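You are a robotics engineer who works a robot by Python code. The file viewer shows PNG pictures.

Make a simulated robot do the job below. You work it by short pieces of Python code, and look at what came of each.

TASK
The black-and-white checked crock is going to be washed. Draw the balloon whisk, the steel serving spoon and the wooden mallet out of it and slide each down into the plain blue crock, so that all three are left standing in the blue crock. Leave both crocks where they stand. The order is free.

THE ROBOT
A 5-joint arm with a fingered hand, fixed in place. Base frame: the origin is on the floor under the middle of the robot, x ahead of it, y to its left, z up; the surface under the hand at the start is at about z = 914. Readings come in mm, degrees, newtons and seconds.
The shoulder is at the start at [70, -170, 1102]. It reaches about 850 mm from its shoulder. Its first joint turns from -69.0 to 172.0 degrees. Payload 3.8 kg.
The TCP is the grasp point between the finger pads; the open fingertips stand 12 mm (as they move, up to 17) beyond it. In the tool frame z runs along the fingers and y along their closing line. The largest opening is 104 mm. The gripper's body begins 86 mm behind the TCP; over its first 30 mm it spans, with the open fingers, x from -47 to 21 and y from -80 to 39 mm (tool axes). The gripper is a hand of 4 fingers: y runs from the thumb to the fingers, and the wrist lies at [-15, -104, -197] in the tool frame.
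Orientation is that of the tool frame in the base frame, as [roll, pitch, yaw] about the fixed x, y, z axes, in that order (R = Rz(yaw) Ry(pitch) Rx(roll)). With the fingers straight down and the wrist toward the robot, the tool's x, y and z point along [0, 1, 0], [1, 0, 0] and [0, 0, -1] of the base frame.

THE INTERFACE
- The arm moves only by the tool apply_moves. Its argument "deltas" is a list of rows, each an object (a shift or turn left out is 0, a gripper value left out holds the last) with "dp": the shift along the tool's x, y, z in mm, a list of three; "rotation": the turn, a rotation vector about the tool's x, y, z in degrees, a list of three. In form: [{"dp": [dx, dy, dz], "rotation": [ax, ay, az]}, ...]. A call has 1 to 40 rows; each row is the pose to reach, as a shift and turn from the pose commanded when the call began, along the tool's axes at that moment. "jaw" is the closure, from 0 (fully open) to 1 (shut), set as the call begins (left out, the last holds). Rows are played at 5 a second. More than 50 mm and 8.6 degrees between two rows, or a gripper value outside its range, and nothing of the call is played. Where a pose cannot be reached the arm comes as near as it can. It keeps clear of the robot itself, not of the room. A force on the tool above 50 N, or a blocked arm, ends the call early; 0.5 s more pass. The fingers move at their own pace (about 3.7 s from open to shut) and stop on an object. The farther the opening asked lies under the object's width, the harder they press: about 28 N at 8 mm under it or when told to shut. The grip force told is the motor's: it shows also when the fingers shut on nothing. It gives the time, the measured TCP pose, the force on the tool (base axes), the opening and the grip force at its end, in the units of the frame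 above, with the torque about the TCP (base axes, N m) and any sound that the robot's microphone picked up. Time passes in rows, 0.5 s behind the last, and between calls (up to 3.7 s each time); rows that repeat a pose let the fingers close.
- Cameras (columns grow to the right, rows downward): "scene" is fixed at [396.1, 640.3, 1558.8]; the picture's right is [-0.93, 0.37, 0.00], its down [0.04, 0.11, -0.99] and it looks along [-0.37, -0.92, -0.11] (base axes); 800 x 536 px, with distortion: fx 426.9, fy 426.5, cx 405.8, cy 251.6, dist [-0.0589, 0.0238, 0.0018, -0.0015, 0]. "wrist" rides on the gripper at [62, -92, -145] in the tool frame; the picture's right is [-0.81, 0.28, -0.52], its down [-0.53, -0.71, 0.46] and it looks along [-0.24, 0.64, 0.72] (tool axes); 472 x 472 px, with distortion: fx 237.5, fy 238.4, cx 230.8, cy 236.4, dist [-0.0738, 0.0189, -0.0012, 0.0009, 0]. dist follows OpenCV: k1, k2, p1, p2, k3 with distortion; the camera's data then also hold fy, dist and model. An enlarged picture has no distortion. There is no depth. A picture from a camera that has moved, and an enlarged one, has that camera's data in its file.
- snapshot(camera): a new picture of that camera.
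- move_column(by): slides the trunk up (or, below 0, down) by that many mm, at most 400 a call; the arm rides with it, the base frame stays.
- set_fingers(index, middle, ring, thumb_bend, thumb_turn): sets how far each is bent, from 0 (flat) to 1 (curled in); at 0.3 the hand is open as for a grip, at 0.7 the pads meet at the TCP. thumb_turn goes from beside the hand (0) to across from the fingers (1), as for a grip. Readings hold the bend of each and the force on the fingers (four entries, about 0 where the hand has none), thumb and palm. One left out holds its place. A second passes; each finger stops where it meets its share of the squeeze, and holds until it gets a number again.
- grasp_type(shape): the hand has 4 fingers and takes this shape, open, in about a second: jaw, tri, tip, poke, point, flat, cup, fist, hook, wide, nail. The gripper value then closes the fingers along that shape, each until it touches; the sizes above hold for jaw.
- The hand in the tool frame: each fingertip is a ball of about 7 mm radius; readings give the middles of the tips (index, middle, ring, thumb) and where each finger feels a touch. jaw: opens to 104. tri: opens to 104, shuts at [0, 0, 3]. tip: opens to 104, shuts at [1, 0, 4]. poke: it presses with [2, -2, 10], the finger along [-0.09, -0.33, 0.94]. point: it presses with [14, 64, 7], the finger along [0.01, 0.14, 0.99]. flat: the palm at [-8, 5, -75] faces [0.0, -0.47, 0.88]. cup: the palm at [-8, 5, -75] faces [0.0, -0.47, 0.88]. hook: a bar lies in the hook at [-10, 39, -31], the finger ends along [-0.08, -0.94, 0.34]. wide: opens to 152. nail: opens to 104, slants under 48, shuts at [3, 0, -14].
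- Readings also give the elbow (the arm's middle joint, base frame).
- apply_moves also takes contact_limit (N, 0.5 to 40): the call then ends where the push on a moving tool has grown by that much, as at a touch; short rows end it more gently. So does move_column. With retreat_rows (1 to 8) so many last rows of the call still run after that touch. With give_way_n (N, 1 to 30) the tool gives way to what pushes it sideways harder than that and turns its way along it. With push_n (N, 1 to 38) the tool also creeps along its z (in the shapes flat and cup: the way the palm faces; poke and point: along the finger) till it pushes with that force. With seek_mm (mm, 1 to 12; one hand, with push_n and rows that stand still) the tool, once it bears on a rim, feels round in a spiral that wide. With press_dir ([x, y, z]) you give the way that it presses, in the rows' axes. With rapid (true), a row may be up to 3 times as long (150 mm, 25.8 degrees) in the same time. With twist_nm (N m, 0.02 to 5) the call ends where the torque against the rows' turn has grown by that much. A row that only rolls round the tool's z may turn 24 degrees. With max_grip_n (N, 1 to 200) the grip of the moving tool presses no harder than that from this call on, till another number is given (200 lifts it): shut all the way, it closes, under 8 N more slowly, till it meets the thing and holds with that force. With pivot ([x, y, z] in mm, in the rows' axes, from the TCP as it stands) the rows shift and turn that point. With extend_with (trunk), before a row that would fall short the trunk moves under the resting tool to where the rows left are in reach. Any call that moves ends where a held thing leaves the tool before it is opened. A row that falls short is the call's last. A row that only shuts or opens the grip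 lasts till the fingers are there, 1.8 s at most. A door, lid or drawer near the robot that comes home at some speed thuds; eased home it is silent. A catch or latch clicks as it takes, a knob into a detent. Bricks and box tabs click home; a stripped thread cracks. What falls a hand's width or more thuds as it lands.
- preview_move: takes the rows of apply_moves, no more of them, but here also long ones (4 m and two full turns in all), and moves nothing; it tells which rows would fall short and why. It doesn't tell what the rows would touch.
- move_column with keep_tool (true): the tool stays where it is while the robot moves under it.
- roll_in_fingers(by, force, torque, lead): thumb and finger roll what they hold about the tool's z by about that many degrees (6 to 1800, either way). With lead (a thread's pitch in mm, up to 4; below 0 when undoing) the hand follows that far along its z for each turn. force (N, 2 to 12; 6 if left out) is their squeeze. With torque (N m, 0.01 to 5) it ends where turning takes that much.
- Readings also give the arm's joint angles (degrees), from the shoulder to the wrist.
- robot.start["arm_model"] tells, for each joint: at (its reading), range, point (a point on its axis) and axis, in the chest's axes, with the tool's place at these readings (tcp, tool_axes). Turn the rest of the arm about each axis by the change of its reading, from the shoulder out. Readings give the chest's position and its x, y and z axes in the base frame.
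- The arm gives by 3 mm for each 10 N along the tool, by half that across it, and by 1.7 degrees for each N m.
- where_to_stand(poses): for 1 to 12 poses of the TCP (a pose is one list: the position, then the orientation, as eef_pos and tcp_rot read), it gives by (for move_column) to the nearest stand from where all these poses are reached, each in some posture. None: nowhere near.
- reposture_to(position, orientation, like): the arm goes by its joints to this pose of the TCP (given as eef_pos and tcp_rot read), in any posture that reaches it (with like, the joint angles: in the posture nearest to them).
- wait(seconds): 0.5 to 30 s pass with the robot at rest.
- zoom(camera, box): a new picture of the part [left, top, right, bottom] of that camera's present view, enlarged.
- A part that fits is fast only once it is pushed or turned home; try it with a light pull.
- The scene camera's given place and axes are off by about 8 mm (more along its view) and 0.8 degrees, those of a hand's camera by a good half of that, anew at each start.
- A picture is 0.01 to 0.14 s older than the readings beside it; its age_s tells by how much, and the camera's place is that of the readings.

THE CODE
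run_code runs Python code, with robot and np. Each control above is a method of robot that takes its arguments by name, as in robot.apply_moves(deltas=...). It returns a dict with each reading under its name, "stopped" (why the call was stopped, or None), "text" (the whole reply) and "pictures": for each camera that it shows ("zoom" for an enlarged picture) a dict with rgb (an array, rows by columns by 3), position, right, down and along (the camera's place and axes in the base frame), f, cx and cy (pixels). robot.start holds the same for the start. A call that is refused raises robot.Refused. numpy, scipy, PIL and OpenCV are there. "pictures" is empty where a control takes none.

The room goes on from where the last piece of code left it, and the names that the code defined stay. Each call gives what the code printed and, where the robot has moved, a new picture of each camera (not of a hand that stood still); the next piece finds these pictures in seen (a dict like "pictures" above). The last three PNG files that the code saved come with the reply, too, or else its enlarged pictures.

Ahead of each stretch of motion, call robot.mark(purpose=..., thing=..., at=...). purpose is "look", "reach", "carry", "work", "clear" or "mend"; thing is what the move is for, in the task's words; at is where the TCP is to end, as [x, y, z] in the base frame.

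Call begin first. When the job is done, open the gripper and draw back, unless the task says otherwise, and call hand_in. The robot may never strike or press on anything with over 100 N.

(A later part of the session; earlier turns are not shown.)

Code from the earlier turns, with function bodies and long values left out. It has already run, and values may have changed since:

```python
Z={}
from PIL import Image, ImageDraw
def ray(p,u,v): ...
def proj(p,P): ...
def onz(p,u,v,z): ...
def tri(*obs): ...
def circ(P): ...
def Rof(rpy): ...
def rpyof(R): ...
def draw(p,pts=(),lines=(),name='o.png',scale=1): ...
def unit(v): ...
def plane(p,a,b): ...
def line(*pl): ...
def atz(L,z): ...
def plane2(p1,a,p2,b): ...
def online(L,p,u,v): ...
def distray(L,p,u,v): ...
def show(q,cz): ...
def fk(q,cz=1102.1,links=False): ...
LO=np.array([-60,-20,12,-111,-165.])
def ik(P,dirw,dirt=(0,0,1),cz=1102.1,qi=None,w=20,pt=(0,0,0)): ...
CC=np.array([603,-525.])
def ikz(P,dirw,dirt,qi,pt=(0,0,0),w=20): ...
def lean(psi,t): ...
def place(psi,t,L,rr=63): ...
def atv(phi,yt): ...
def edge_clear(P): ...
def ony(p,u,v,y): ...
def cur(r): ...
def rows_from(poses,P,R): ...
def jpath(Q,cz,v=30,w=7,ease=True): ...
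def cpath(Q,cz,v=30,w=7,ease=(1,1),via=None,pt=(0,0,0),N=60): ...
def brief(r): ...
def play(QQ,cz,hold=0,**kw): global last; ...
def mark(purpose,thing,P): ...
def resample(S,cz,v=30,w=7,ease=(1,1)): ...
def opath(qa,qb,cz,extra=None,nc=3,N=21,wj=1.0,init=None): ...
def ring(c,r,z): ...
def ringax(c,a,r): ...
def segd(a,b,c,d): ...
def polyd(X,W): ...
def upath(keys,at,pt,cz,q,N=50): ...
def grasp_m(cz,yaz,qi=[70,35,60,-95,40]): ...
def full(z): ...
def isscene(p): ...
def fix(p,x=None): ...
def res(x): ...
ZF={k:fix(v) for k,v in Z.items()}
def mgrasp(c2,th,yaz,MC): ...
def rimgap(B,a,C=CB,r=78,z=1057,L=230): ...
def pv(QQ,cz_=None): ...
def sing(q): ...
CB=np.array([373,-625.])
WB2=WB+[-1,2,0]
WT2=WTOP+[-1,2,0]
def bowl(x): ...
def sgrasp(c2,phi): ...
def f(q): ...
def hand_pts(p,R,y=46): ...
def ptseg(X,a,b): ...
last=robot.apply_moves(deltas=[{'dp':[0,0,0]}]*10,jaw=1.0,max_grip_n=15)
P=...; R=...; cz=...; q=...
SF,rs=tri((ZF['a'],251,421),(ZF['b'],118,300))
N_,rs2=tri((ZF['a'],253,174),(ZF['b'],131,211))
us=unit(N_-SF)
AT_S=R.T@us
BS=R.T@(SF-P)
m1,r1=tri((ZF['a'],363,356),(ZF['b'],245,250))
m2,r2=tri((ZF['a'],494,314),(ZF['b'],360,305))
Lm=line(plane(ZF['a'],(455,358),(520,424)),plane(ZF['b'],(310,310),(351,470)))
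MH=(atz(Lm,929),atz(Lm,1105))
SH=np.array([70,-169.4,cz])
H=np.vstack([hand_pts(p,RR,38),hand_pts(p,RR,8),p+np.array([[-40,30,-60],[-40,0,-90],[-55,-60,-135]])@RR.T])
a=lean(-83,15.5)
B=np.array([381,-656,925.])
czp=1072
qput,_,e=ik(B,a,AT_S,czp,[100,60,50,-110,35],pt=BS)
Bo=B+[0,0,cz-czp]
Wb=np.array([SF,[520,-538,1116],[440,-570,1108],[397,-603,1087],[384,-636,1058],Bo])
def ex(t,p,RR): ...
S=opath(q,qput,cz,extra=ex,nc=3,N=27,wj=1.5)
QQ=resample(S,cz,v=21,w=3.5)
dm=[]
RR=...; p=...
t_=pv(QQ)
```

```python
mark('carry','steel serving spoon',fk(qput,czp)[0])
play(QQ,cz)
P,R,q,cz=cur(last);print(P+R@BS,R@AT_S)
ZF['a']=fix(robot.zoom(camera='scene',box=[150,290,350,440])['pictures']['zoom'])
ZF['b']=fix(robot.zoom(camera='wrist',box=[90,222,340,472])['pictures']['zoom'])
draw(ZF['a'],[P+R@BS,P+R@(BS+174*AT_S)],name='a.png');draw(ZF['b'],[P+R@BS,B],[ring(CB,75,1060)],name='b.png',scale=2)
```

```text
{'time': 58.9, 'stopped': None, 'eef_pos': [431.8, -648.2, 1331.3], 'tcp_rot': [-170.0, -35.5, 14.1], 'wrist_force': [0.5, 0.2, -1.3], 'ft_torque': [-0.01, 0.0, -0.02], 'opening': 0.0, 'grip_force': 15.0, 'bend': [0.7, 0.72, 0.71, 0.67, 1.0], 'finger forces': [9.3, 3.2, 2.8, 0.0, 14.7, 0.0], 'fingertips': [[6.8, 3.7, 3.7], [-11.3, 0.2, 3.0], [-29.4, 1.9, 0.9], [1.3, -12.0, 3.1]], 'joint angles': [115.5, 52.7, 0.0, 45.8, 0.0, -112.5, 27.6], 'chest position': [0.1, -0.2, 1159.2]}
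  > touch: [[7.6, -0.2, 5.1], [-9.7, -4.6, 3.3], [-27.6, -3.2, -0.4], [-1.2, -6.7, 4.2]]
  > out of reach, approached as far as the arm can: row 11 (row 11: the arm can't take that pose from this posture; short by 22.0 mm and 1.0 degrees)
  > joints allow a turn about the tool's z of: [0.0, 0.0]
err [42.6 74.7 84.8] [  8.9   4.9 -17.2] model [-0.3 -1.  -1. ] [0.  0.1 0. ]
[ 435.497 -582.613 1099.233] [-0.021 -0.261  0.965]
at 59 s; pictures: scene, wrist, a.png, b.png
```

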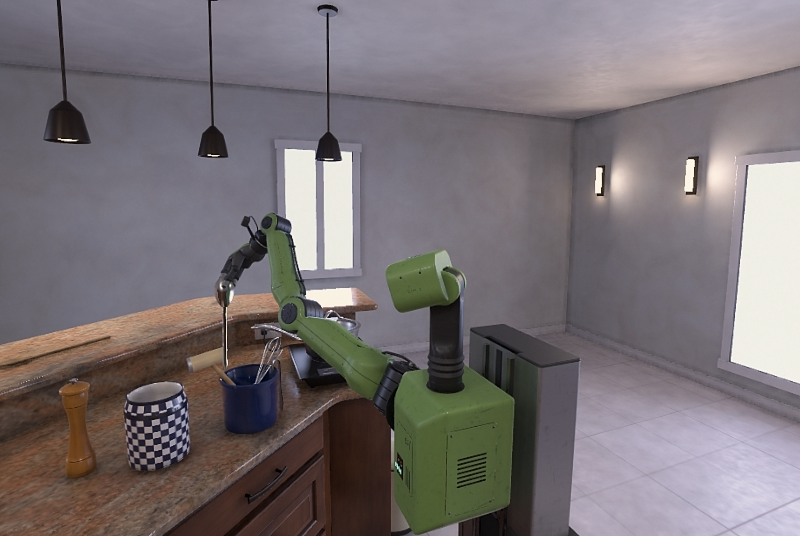

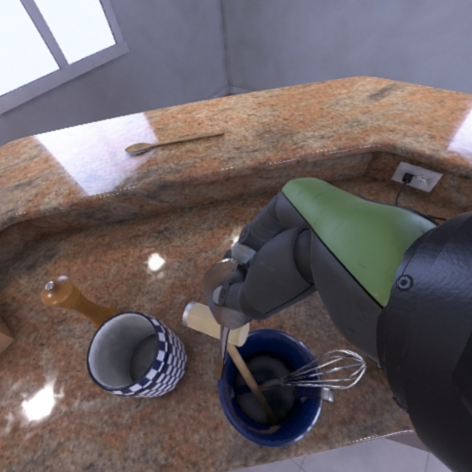

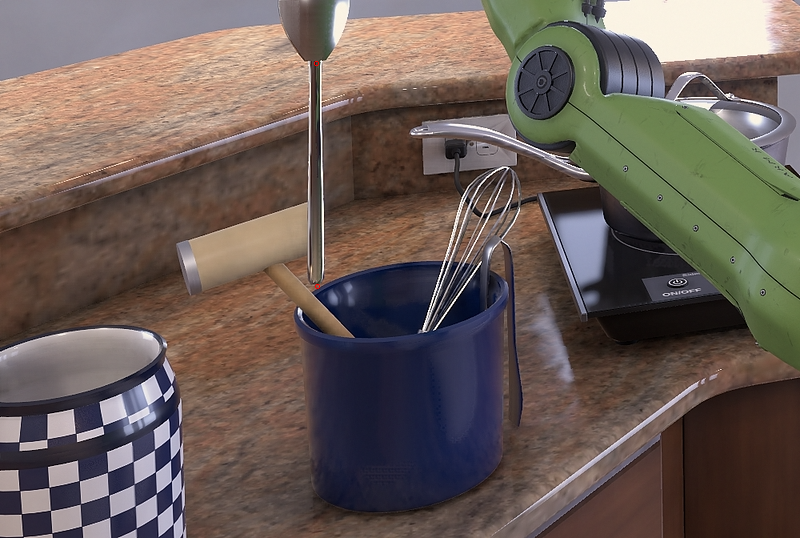

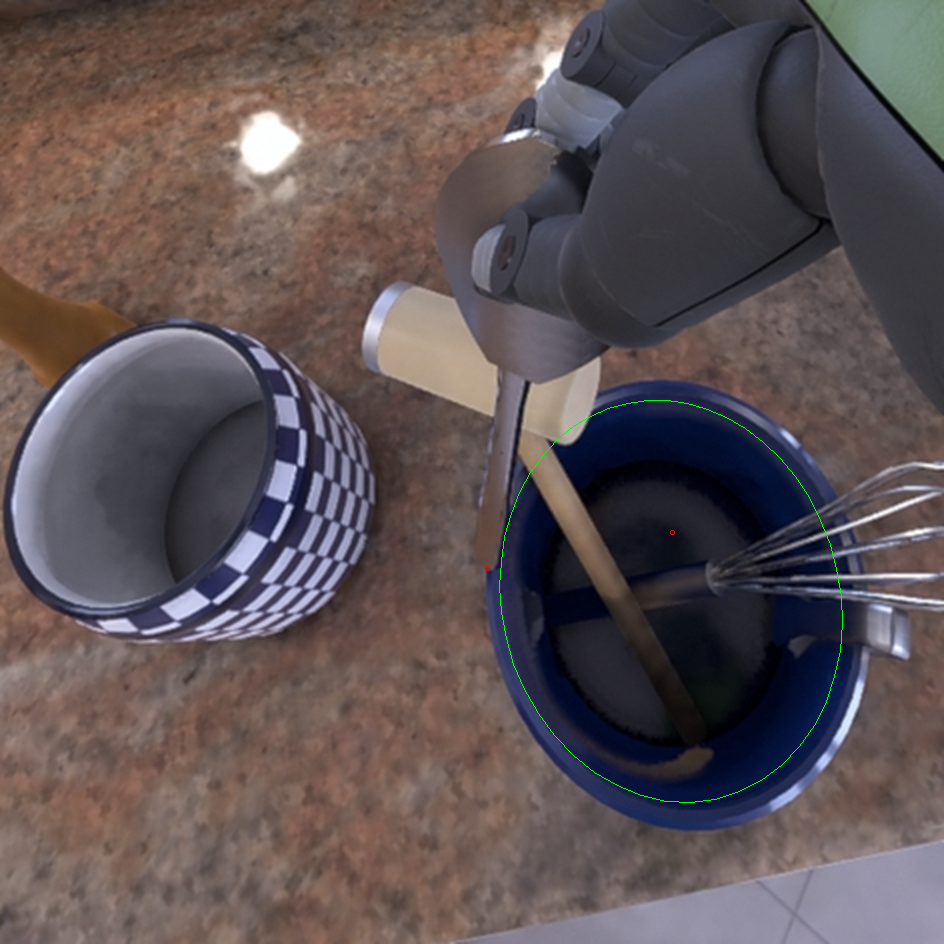

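```python
SF=P+R@BS;Bo=B+[0,0,cz-czp];LO[3]=-111
Wb=np.array([SF,[400,-606,1080],[385,-636,1055],Bo])
def ex(t,p,RR):
    dw=np.linalg.norm(p+RR@[-15,-104,-197]-SH)
    return np.r_[2.5*polyd(p+RR@BS,Wb),2*max(0,dw-585)]
S=opath(q,qput,cz,extra=ex,nc=3,N=21,wj=1.5)
QQ=resample(S,cz,v=13,w=2.2);dm=[]
for qq in QQ:
    p,RR=fk(qq,cz);a_=RR@AT_S;B_=p+RR@BS;T_=B_+250*a_
    dm.append([rimgap(B_,a_,CB),segd(B_,T_,WB2,WT2),segd(B_,T_,m1,m2)-15,segd(B_,T_,*MH)]);print(B_.round(),qq.round(1),p.round(),np.round(dm[-1]),round(sing(qq),2))
t_=pv(QQ);print(t_);print(pv(QQ[2::3]));print(pv(QQ[-1:]))
```

```text
[ 432. -586. 1097.] [ 115.3   53.1   45.8 -112.4   26.8] [ 430. -650. 1330.] [ 38. 119.  45.  52.] 0.61
[ 424. -595. 1091.] [ 114.7   53.8   46.  -112.2   25.4] [ 425. -655. 1324.] [ 36. 106.  37.  44.] 0.6
[ 413. -607. 1082.] [ 113.8   54.8   46.4 -111.9   23.7] [ 419. -663. 1316.] [39. 89. 30. 36.] 0.59
[ 403. -618. 1073.] [ 112.4   55.8   47.  -111.6   22.7] [ 414. -670. 1308.] [47. 72. 27. 34.] 0.58
[ 394. -628. 1063.] [ 110.7   56.8   47.9 -111.4   22.5] [ 409. -678. 1299.] [54. 58. 28. 36.] 0.58
[ 387. -635. 1055.] [ 108.6   57.7   49.1 -111.2   23.3] [ 405. -685. 1290.] [56. 46. 31. 40.] 0.58
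[ 384. -640. 1048.] [ 106.6   58.3   50.2 -111.1   24.7] [ 403. -689. 1283.] [53. 39. 33. 43.] 0.59
[ 383. -643. 1042.] [ 104.8   58.8   51.3 -111.    26.4] [ 401. -693. 1277.] [50. 35. 34. 44.] 0.6
[ 382. -645. 1038.] [ 103.1   59.3   52.3 -110.9   28.3] [ 401. -696. 1273.] [47. 33. 34. 44.] 0.62
[ 383. -647. 1033.] [ 101.5   59.7   53.2 -110.9   30.3] [ 400. -699. 1268.] [45. 32. 35. 45.] 0.63
[ 383. -648. 1029.] [ 100.1   60.2   54.  -110.8   32.3] [ 399. -702. 1263.] [42. 31. 35. 45.] 0.64
[ 383. -650. 1025.] [  98.9   60.7   54.3 -110.7   34.1] [ 397. -706. 1259.] [39. 31. 37. 47.] 0.64
[ 381. -653. 1019.] [  98.6   61.5   53.3 -110.    35.6] [ 392. -713. 1253.] [36. 30. 42. 50.] 0.64
[ 381. -655. 1015.] [  98.9   62.    51.6 -109.1   36.3] [ 390. -720. 1247.] [32. 31. 45. 52.] 0.63
[ 381. -656. 1012.] [  99.    62.3   50.7 -108.6   36.6] [ 389. -723. 1244.] [29. 32. 46. 54.] 0.62
every row is in reach
every row is in reach
every row is in reach
at 59 s; pictures: scene, wrist
```

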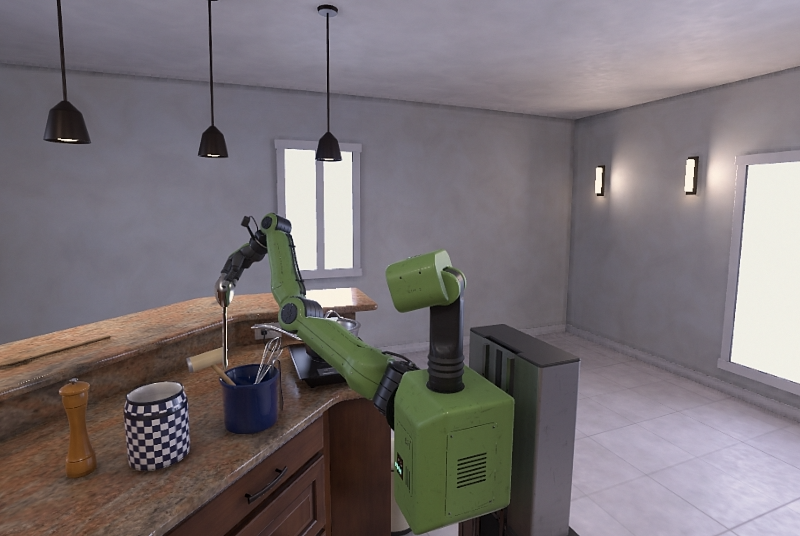

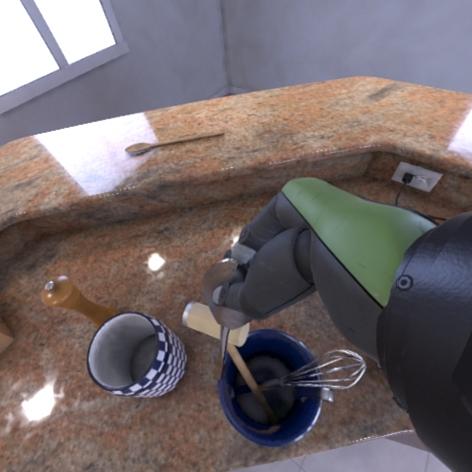

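```python
import re,ast
t0_=robot.preview_move(deltas=[{'dp':[0,0,0]}])['text'];print(t0_)
ft=np.array(ast.literal_eval(re.search(r'\[\[.*\]\]',t0_).group(0)));dd=ft-(P+np.array(last['fingertips'])@R.T);print(dd.round(1))
if np.abs(dd).max()<3:
    QQ=resample(S,cz,v=14,w=2.8)
    play(QQ,cz)
    P,R,q,cz=cur(last);print(P+R@BS,R@AT_S)
    ZF['a']=fix(robot.zoom(camera='scene',box=[150,290,350,440])['pictures']['zoom'])
    ZF['b']=fix(robot.zoom(camera='wrist',box=[90,222,340,472])['pictures']['zoom'])
    draw(ZF['a'],[P+R@BS,P+R@(BS+174*AT_S)],name='a.png');draw(ZF['b'],[P+R@BS,B],[ring(CB,75,1060)],name='b.png',scale=2)
```

```text
every row is in reach
fingertips at the last pose, as now bent (base frame): [[441.0, -649.0, 1332.0], [426.0, -649.0, 1324.0], [412.0, -654.0, 1315.0], [431.0, -635.0, 1332.0]]
[[0.7 0.2 0.2]
 [1.5 0.7 1.7]
 [2.3 1.5 1.8]
 [0.6 0.8 0.7]]
{'time': 62.0, 'stopped': None, 'eef_pos': [388.7, -721.6, 1244.6], 'tcp_rot': [-169.0, -27.4, -4.7], 'wrist_force': [0.4, 0.7, -1.1], 'ft_torque': [-0.02, 0.01, -0.02], 'opening': 0.0, 'grip_force': 15.5, 'bend': [0.7, 0.72, 0.71, 0.67, 1.0], 'finger forces': [8.7, 4.6, 2.2, 0.0, 15.2, 0.0], 'fingertips': [[4.1, 4.4, 3.8], [-11.5, 0.3, 3.3], [-27.1, 1.5, 0.4], [0.6, -11.0, 3.0]], 'joint angles': [98.9, 62.2, 0.0, 51.2, 0.0, -109.0, 36.6], 'chest position': [-0.4, -0.8, 1159.1]}
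  > touch: [[5.8, 0.8, 3.7], [-11.4, -4.2, 2.1], [-27.8, -3.4, -0.8], [-2.3, -5.3, 2.8]]
  > joints allow a turn about the tool's z of: [0.0, 0.0]
err [-0.5  1.3  0.8] [ 0.  -0.1  0. ] model [-0.3 -0.4 -0.3] [0.  0.  0.1]
[ 380.322 -654.491 1013.091] [ 0.033 -0.266  0.963]
at 62 s; pictures: scene, wrist, a.png, b.png
```

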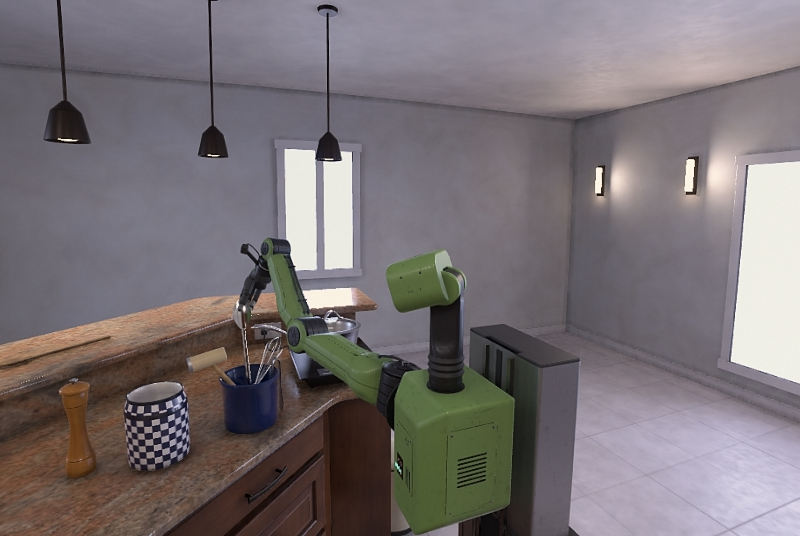

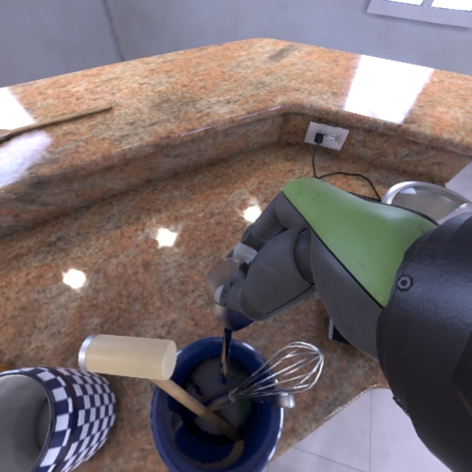

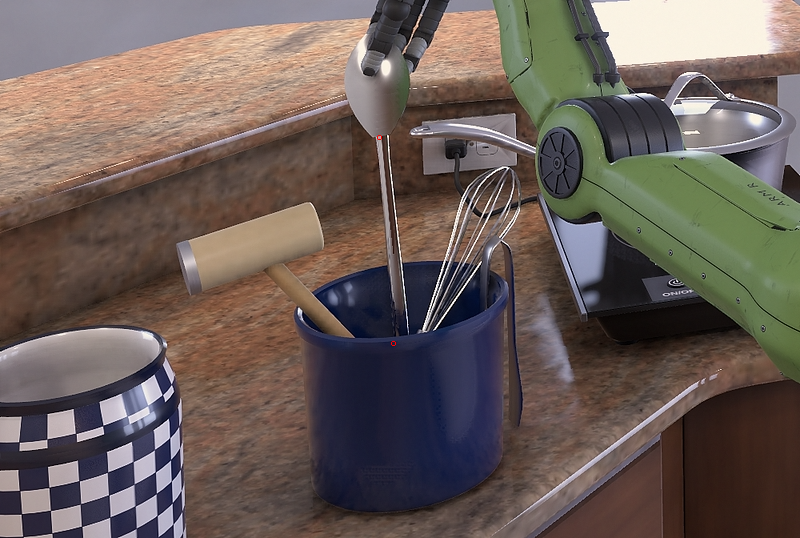

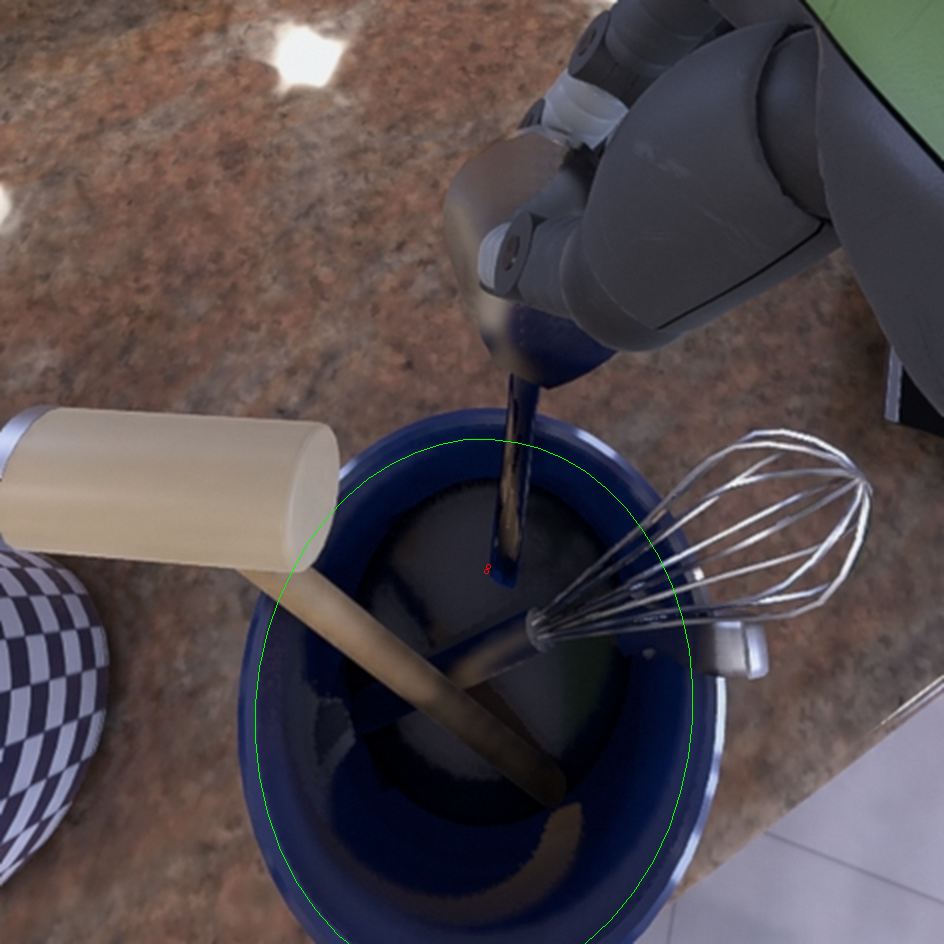

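```python
last=robot.move_column(by=-93,contact_limit=1.5);brief(last)
P,R,q,cz=cur(last);print(P+R@BS,R@AT_S)
ZF['a']=fix(robot.zoom(camera='scene',box=[150,290,350,440])['pictures']['zoom'])
ZF['b']=fix(robot.zoom(camera='wrist',box=[90,222,340,472])['pictures']['zoom'])
draw(ZF['a'],[P+R@BS,P+R@(BS+174*AT_S)],name='a.png');draw(ZF['b'],[P+R@BS],[ring(CB,75,1060)],name='b.png',scale=2)
```

```text
{'time': 68.5, 'stopped': 'the force on the tool changed by as much as was asked; the commanded pose is now the measured one', 'eef_pos': [388.4, -721.6, 1151.8], 'tcp_rot': [-169.1, -27.4, -4.6], 'wrist_force': [-0.6, 0.1, 1.5], 'ft_torque': [-0.02, -0.01, 0.0], 'opening': 0.0, 'grip_force': 14.8, 'bend': [0.7, 0.72, 0.71, 0.67, 1.0], 'finger forces': [7.6, 5.4, 2.0, 0.0, 14.7, 0.1], 'fingertips': [[4.1, 3.9, 3.6], [-9.6, 0.7, 3.4], [-26.6, 3.1, 0.8], [0.6, -11.0, 3.0]], 'joint angles': [99.0, 62.2, 0.0, 51.3, 0.0, -109.1, 36.5], 'chest position': [0.1, 0.6, 1066.6]}
  > touch: [[6.9, -0.3, 5.0], [-9.5, -4.0, 2.9], [-27.8, -3.0, -0.7], [-1.5, -5.9, 2.9]]
  > stopped: the force on the tool changed by as much as was asked; the commanded pose is now the measured one
[ 379.93  -654.857  920.188] [ 0.034 -0.264  0.964]
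at 69 s; pictures: scene, wrist, a.png, b.png
```

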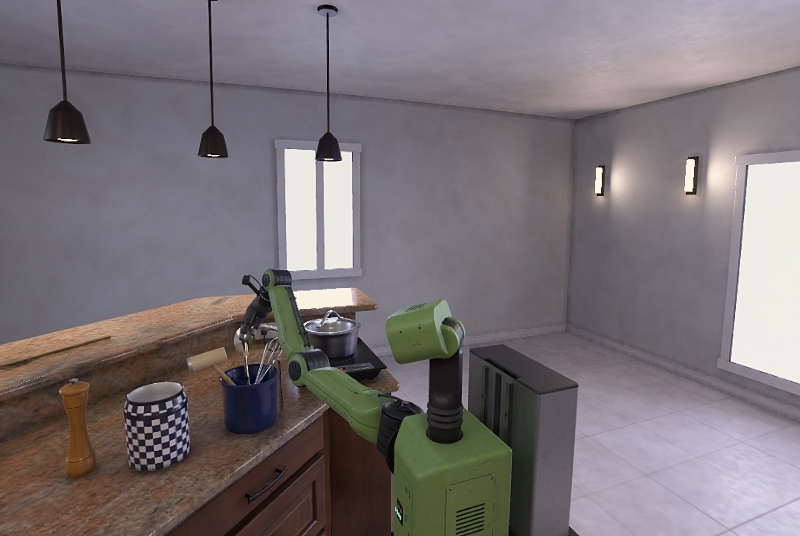

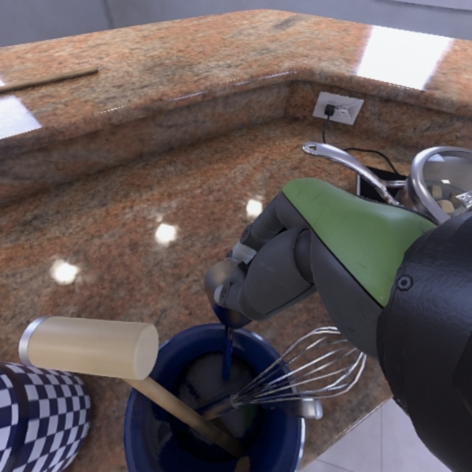

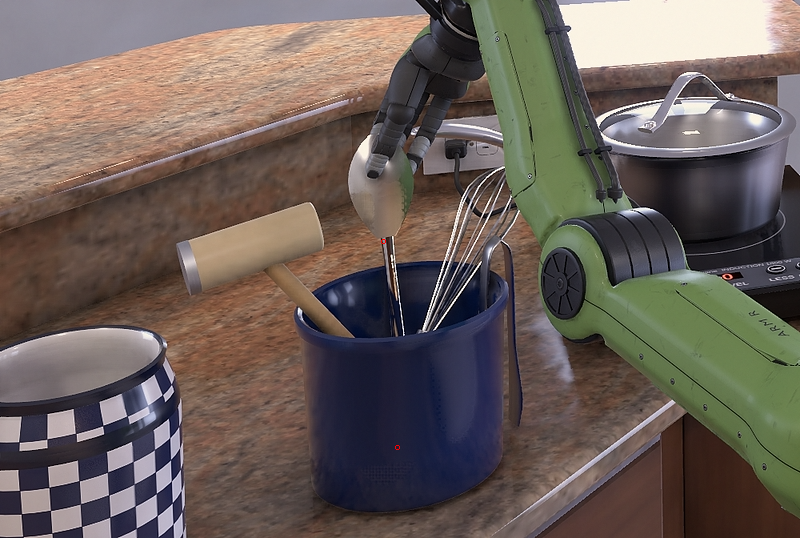

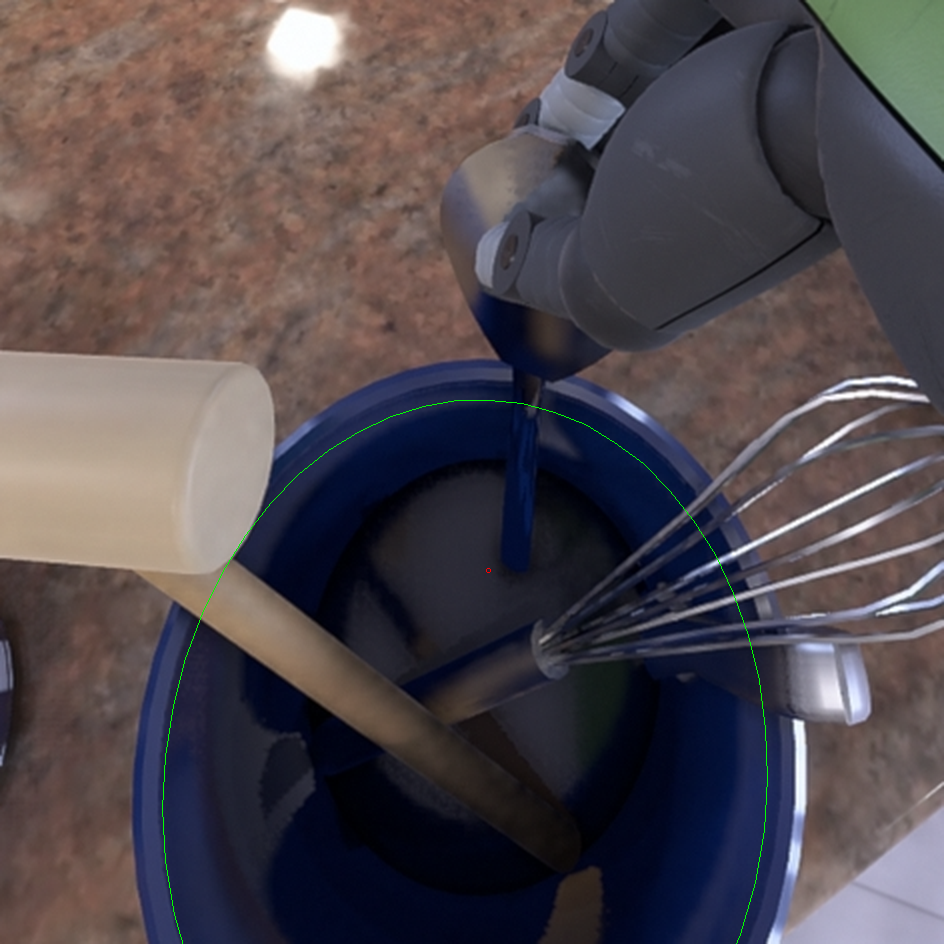

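```python
mark('clear','steel serving spoon',P+[0,0,170])
last=robot.apply_moves(deltas=[{'dp':[0,0,0]}],jaw=0.15);brief(last)
ZF['a']=fix(robot.zoom(camera='scene',box=[150,290,350,440])['pictures']['zoom'])
ZF['b']=fix(robot.zoom(camera='wrist',box=[70,182,360,472])['pictures']['zoom'])
```

```text
{'time': 70.2, 'stopped': None, 'eef_pos': [388.5, -721.7, 1151.5], 'tcp_rot': [-169.1, -27.4, -4.6], 'wrist_force': [0.3, -0.4, 0.3], 'ft_torque': [0.0, -0.02, 0.01], 'opening': 89.5, 'grip_force': 0.1, 'bend': [0.36, 0.36, 0.36, 0.35, 0.98], 'finger forces': [0.0, 0.0, 0.0, 0.0, 0.1, 0.0], 'fingertips': [[5.8, 50.5, 4.0], [-10.9, 51.3, 4.1], [-27.6, 52.0, -0.7], [0.3, -52.4, 3.1]], 'joint angles': [98.9, 62.2, 0.0, 51.3, 0.0, -109.1, 36.5], 'chest position': [0.1, 0.5, 1066.5]}
  > mean force: [0.04, -0.2, 0.23]
  > joints allow a turn about the tool's z of: [0.0, 0.0]
at 70 s; pictures: scene, wrist, 150_zoom.png, 151_zoom.png
```

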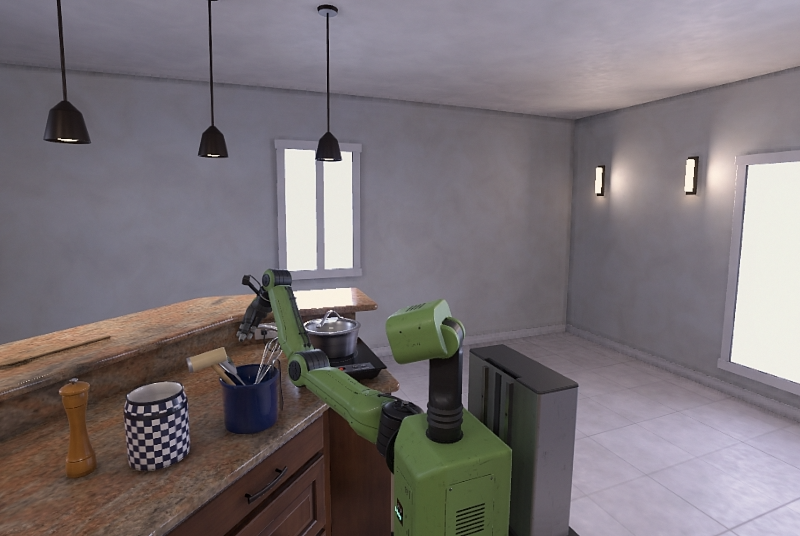

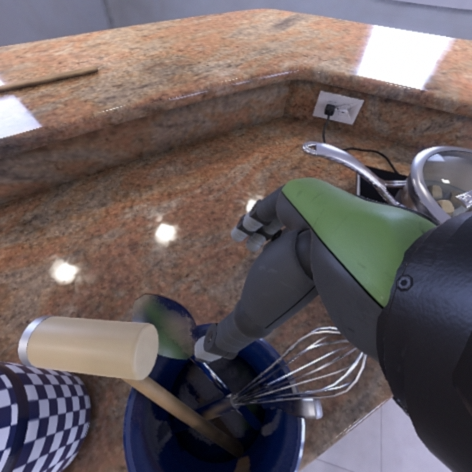

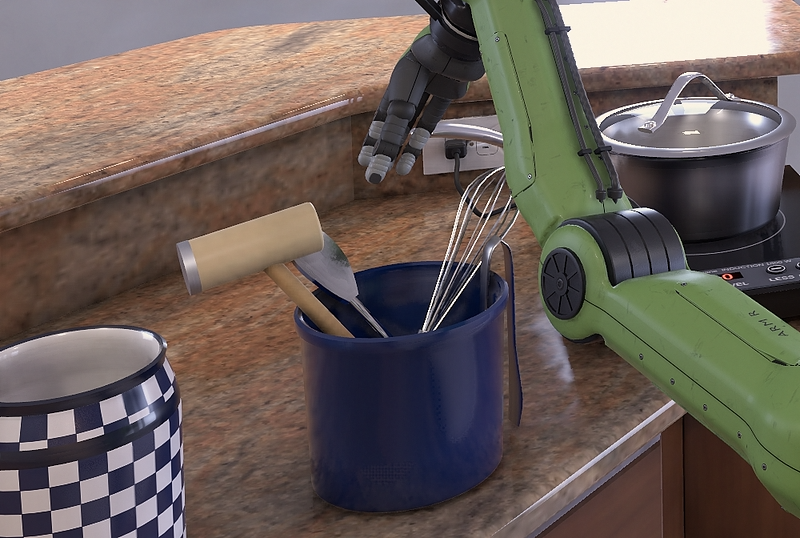

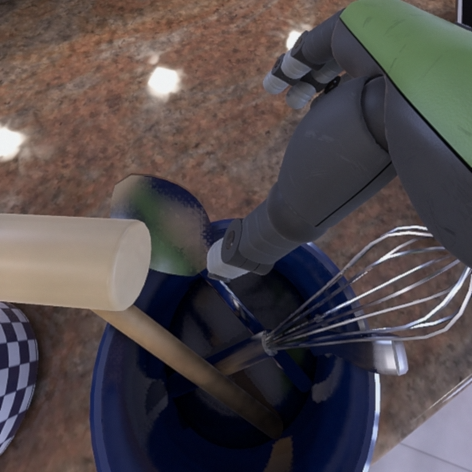

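```python
Ls2=line(plane(ZF['a'],(352,299),(386,335)),plane(ZF['b'],(212,279),(305,387)));print('spoon',np.degrees(np.arccos(Ls2[1][2])),online(Ls2,ZF['b'],305,387),onz(ZF['b'],305,387,924),online(Ls2,ZF['a'],352,299))
last=robot.move_column(by=150);brief(last)
ZF['a']=fix(robot.zoom(camera='scene',box=[40,320,320,500])['pictures']['zoom'])
ZF['b']=fix(robot.zoom(camera='wrist',box=[100,272,340,472])['pictures']['zoom'])
ZF['c']=fix(robot.zoom(camera='scene',box=[190,345,330,440])['pictures']['zoom'])
draw(ZF['a'],name='a.png');draw(ZF['b'],name='b.png',scale=2)
Image.fromarray(((ZF['a']['rgb'].astype(float)+Z['s_all']['rgb'])/2).astype('uint8')).save('c.png')
```

```text
spoon 44.16380920057854 [ 310.9 -616.5  933.5] [ 309.319 -615.484  924.   ] [ 412.  -670.1 1051.3]
{'time': 72.6, 'stopped': None, 'eef_pos': [388.2, -723.0, 1301.6], 'tcp_rot': [-169.0, -27.2, -4.6], 'wrist_force': [0.0, 0.0, -0.3], 'ft_torque': [0.0, 0.01, 0.0], 'opening': 89.5, 'grip_force': 0.0, 'bend': [0.36, 0.36, 0.36, 0.35, 0.98], 'finger forces': [0.0, 0.1, 0.0, 0.0, 0.0, 0.0], 'fingertips': [[5.8, 50.5, 4.0], [-10.9, 51.3, 4.1], [-27.6, 52.0, -0.7], [0.3, -52.4, 3.1]], 'joint angles': [98.9, 62.2, 0.0, 51.0, 0.0, -108.9, 36.5], 'chest position': [-0.4, -0.3, 1218.2]}
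at 73 s; pictures: scene, wrist, a.png, b.png, c.png
```

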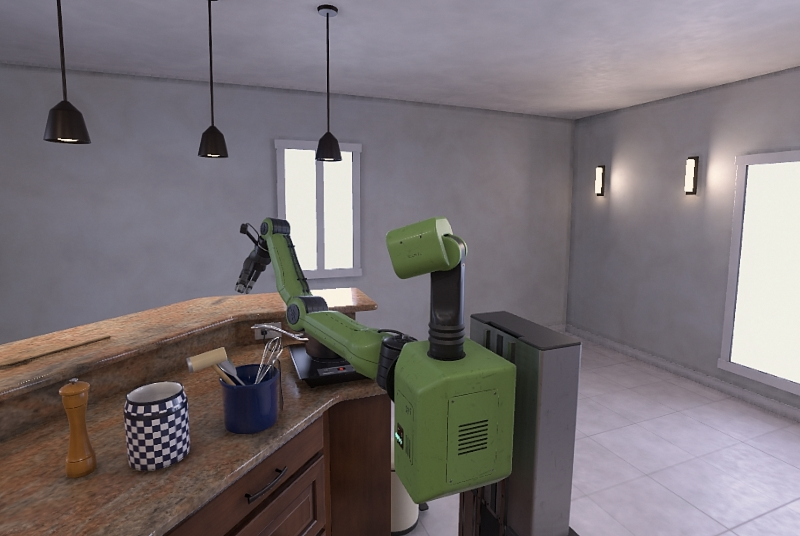

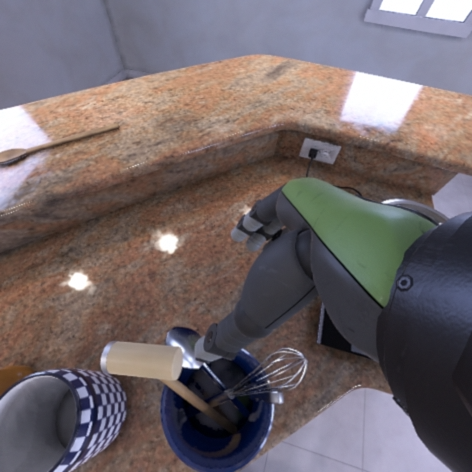

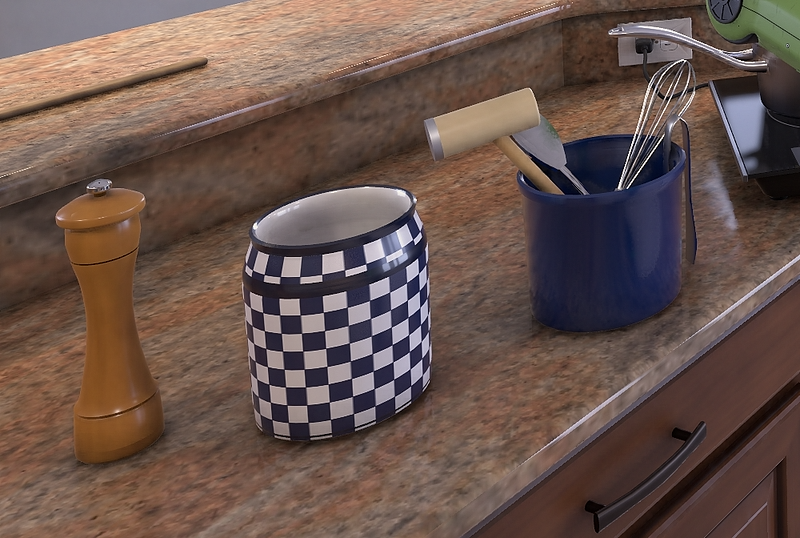

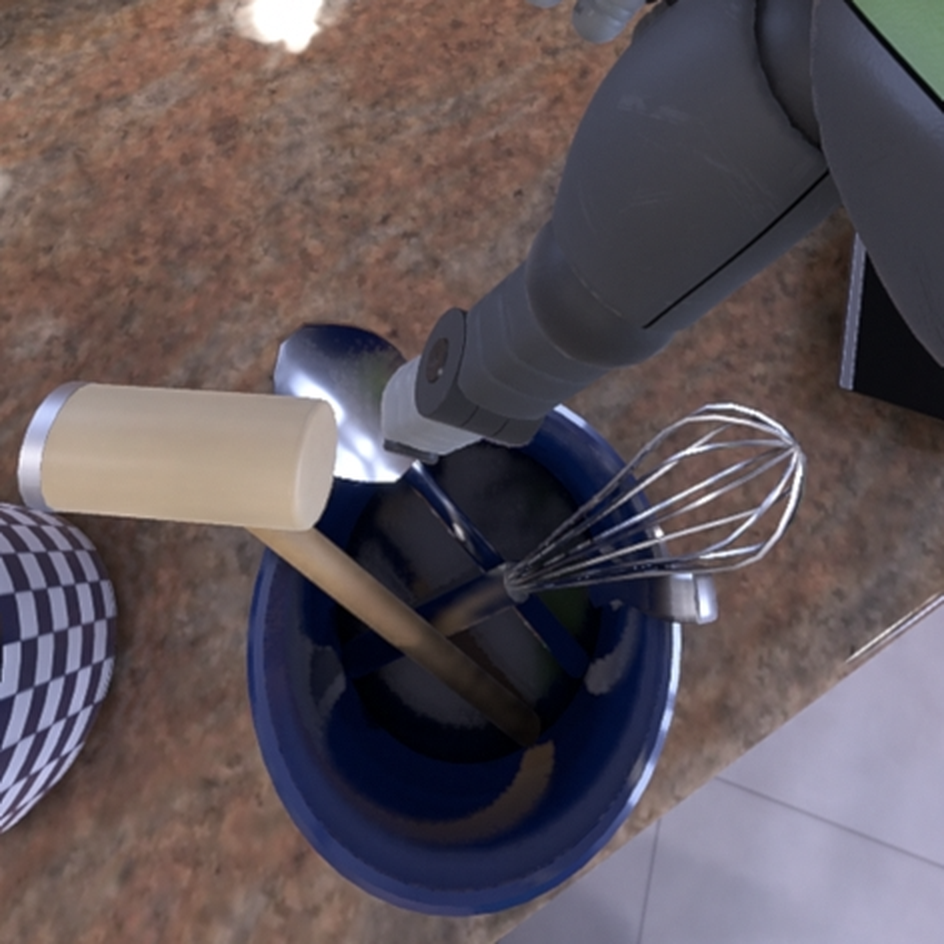

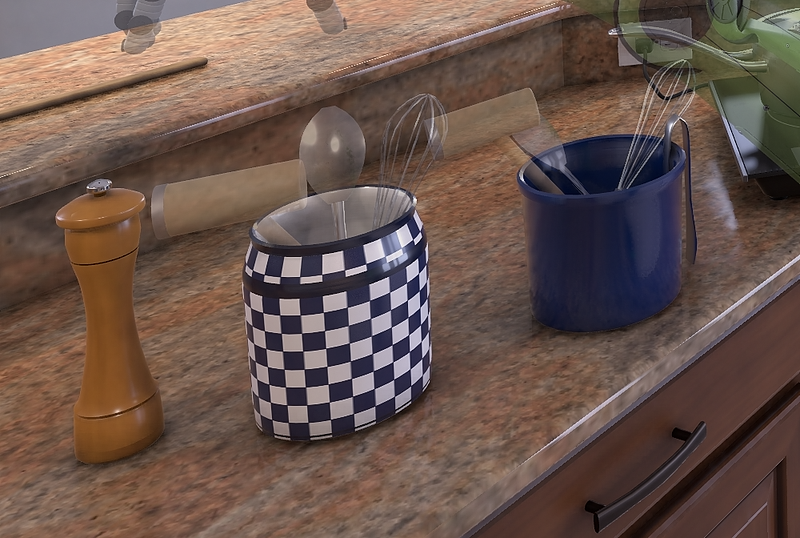

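Request:
hand_in()

```text
Handed in.
```

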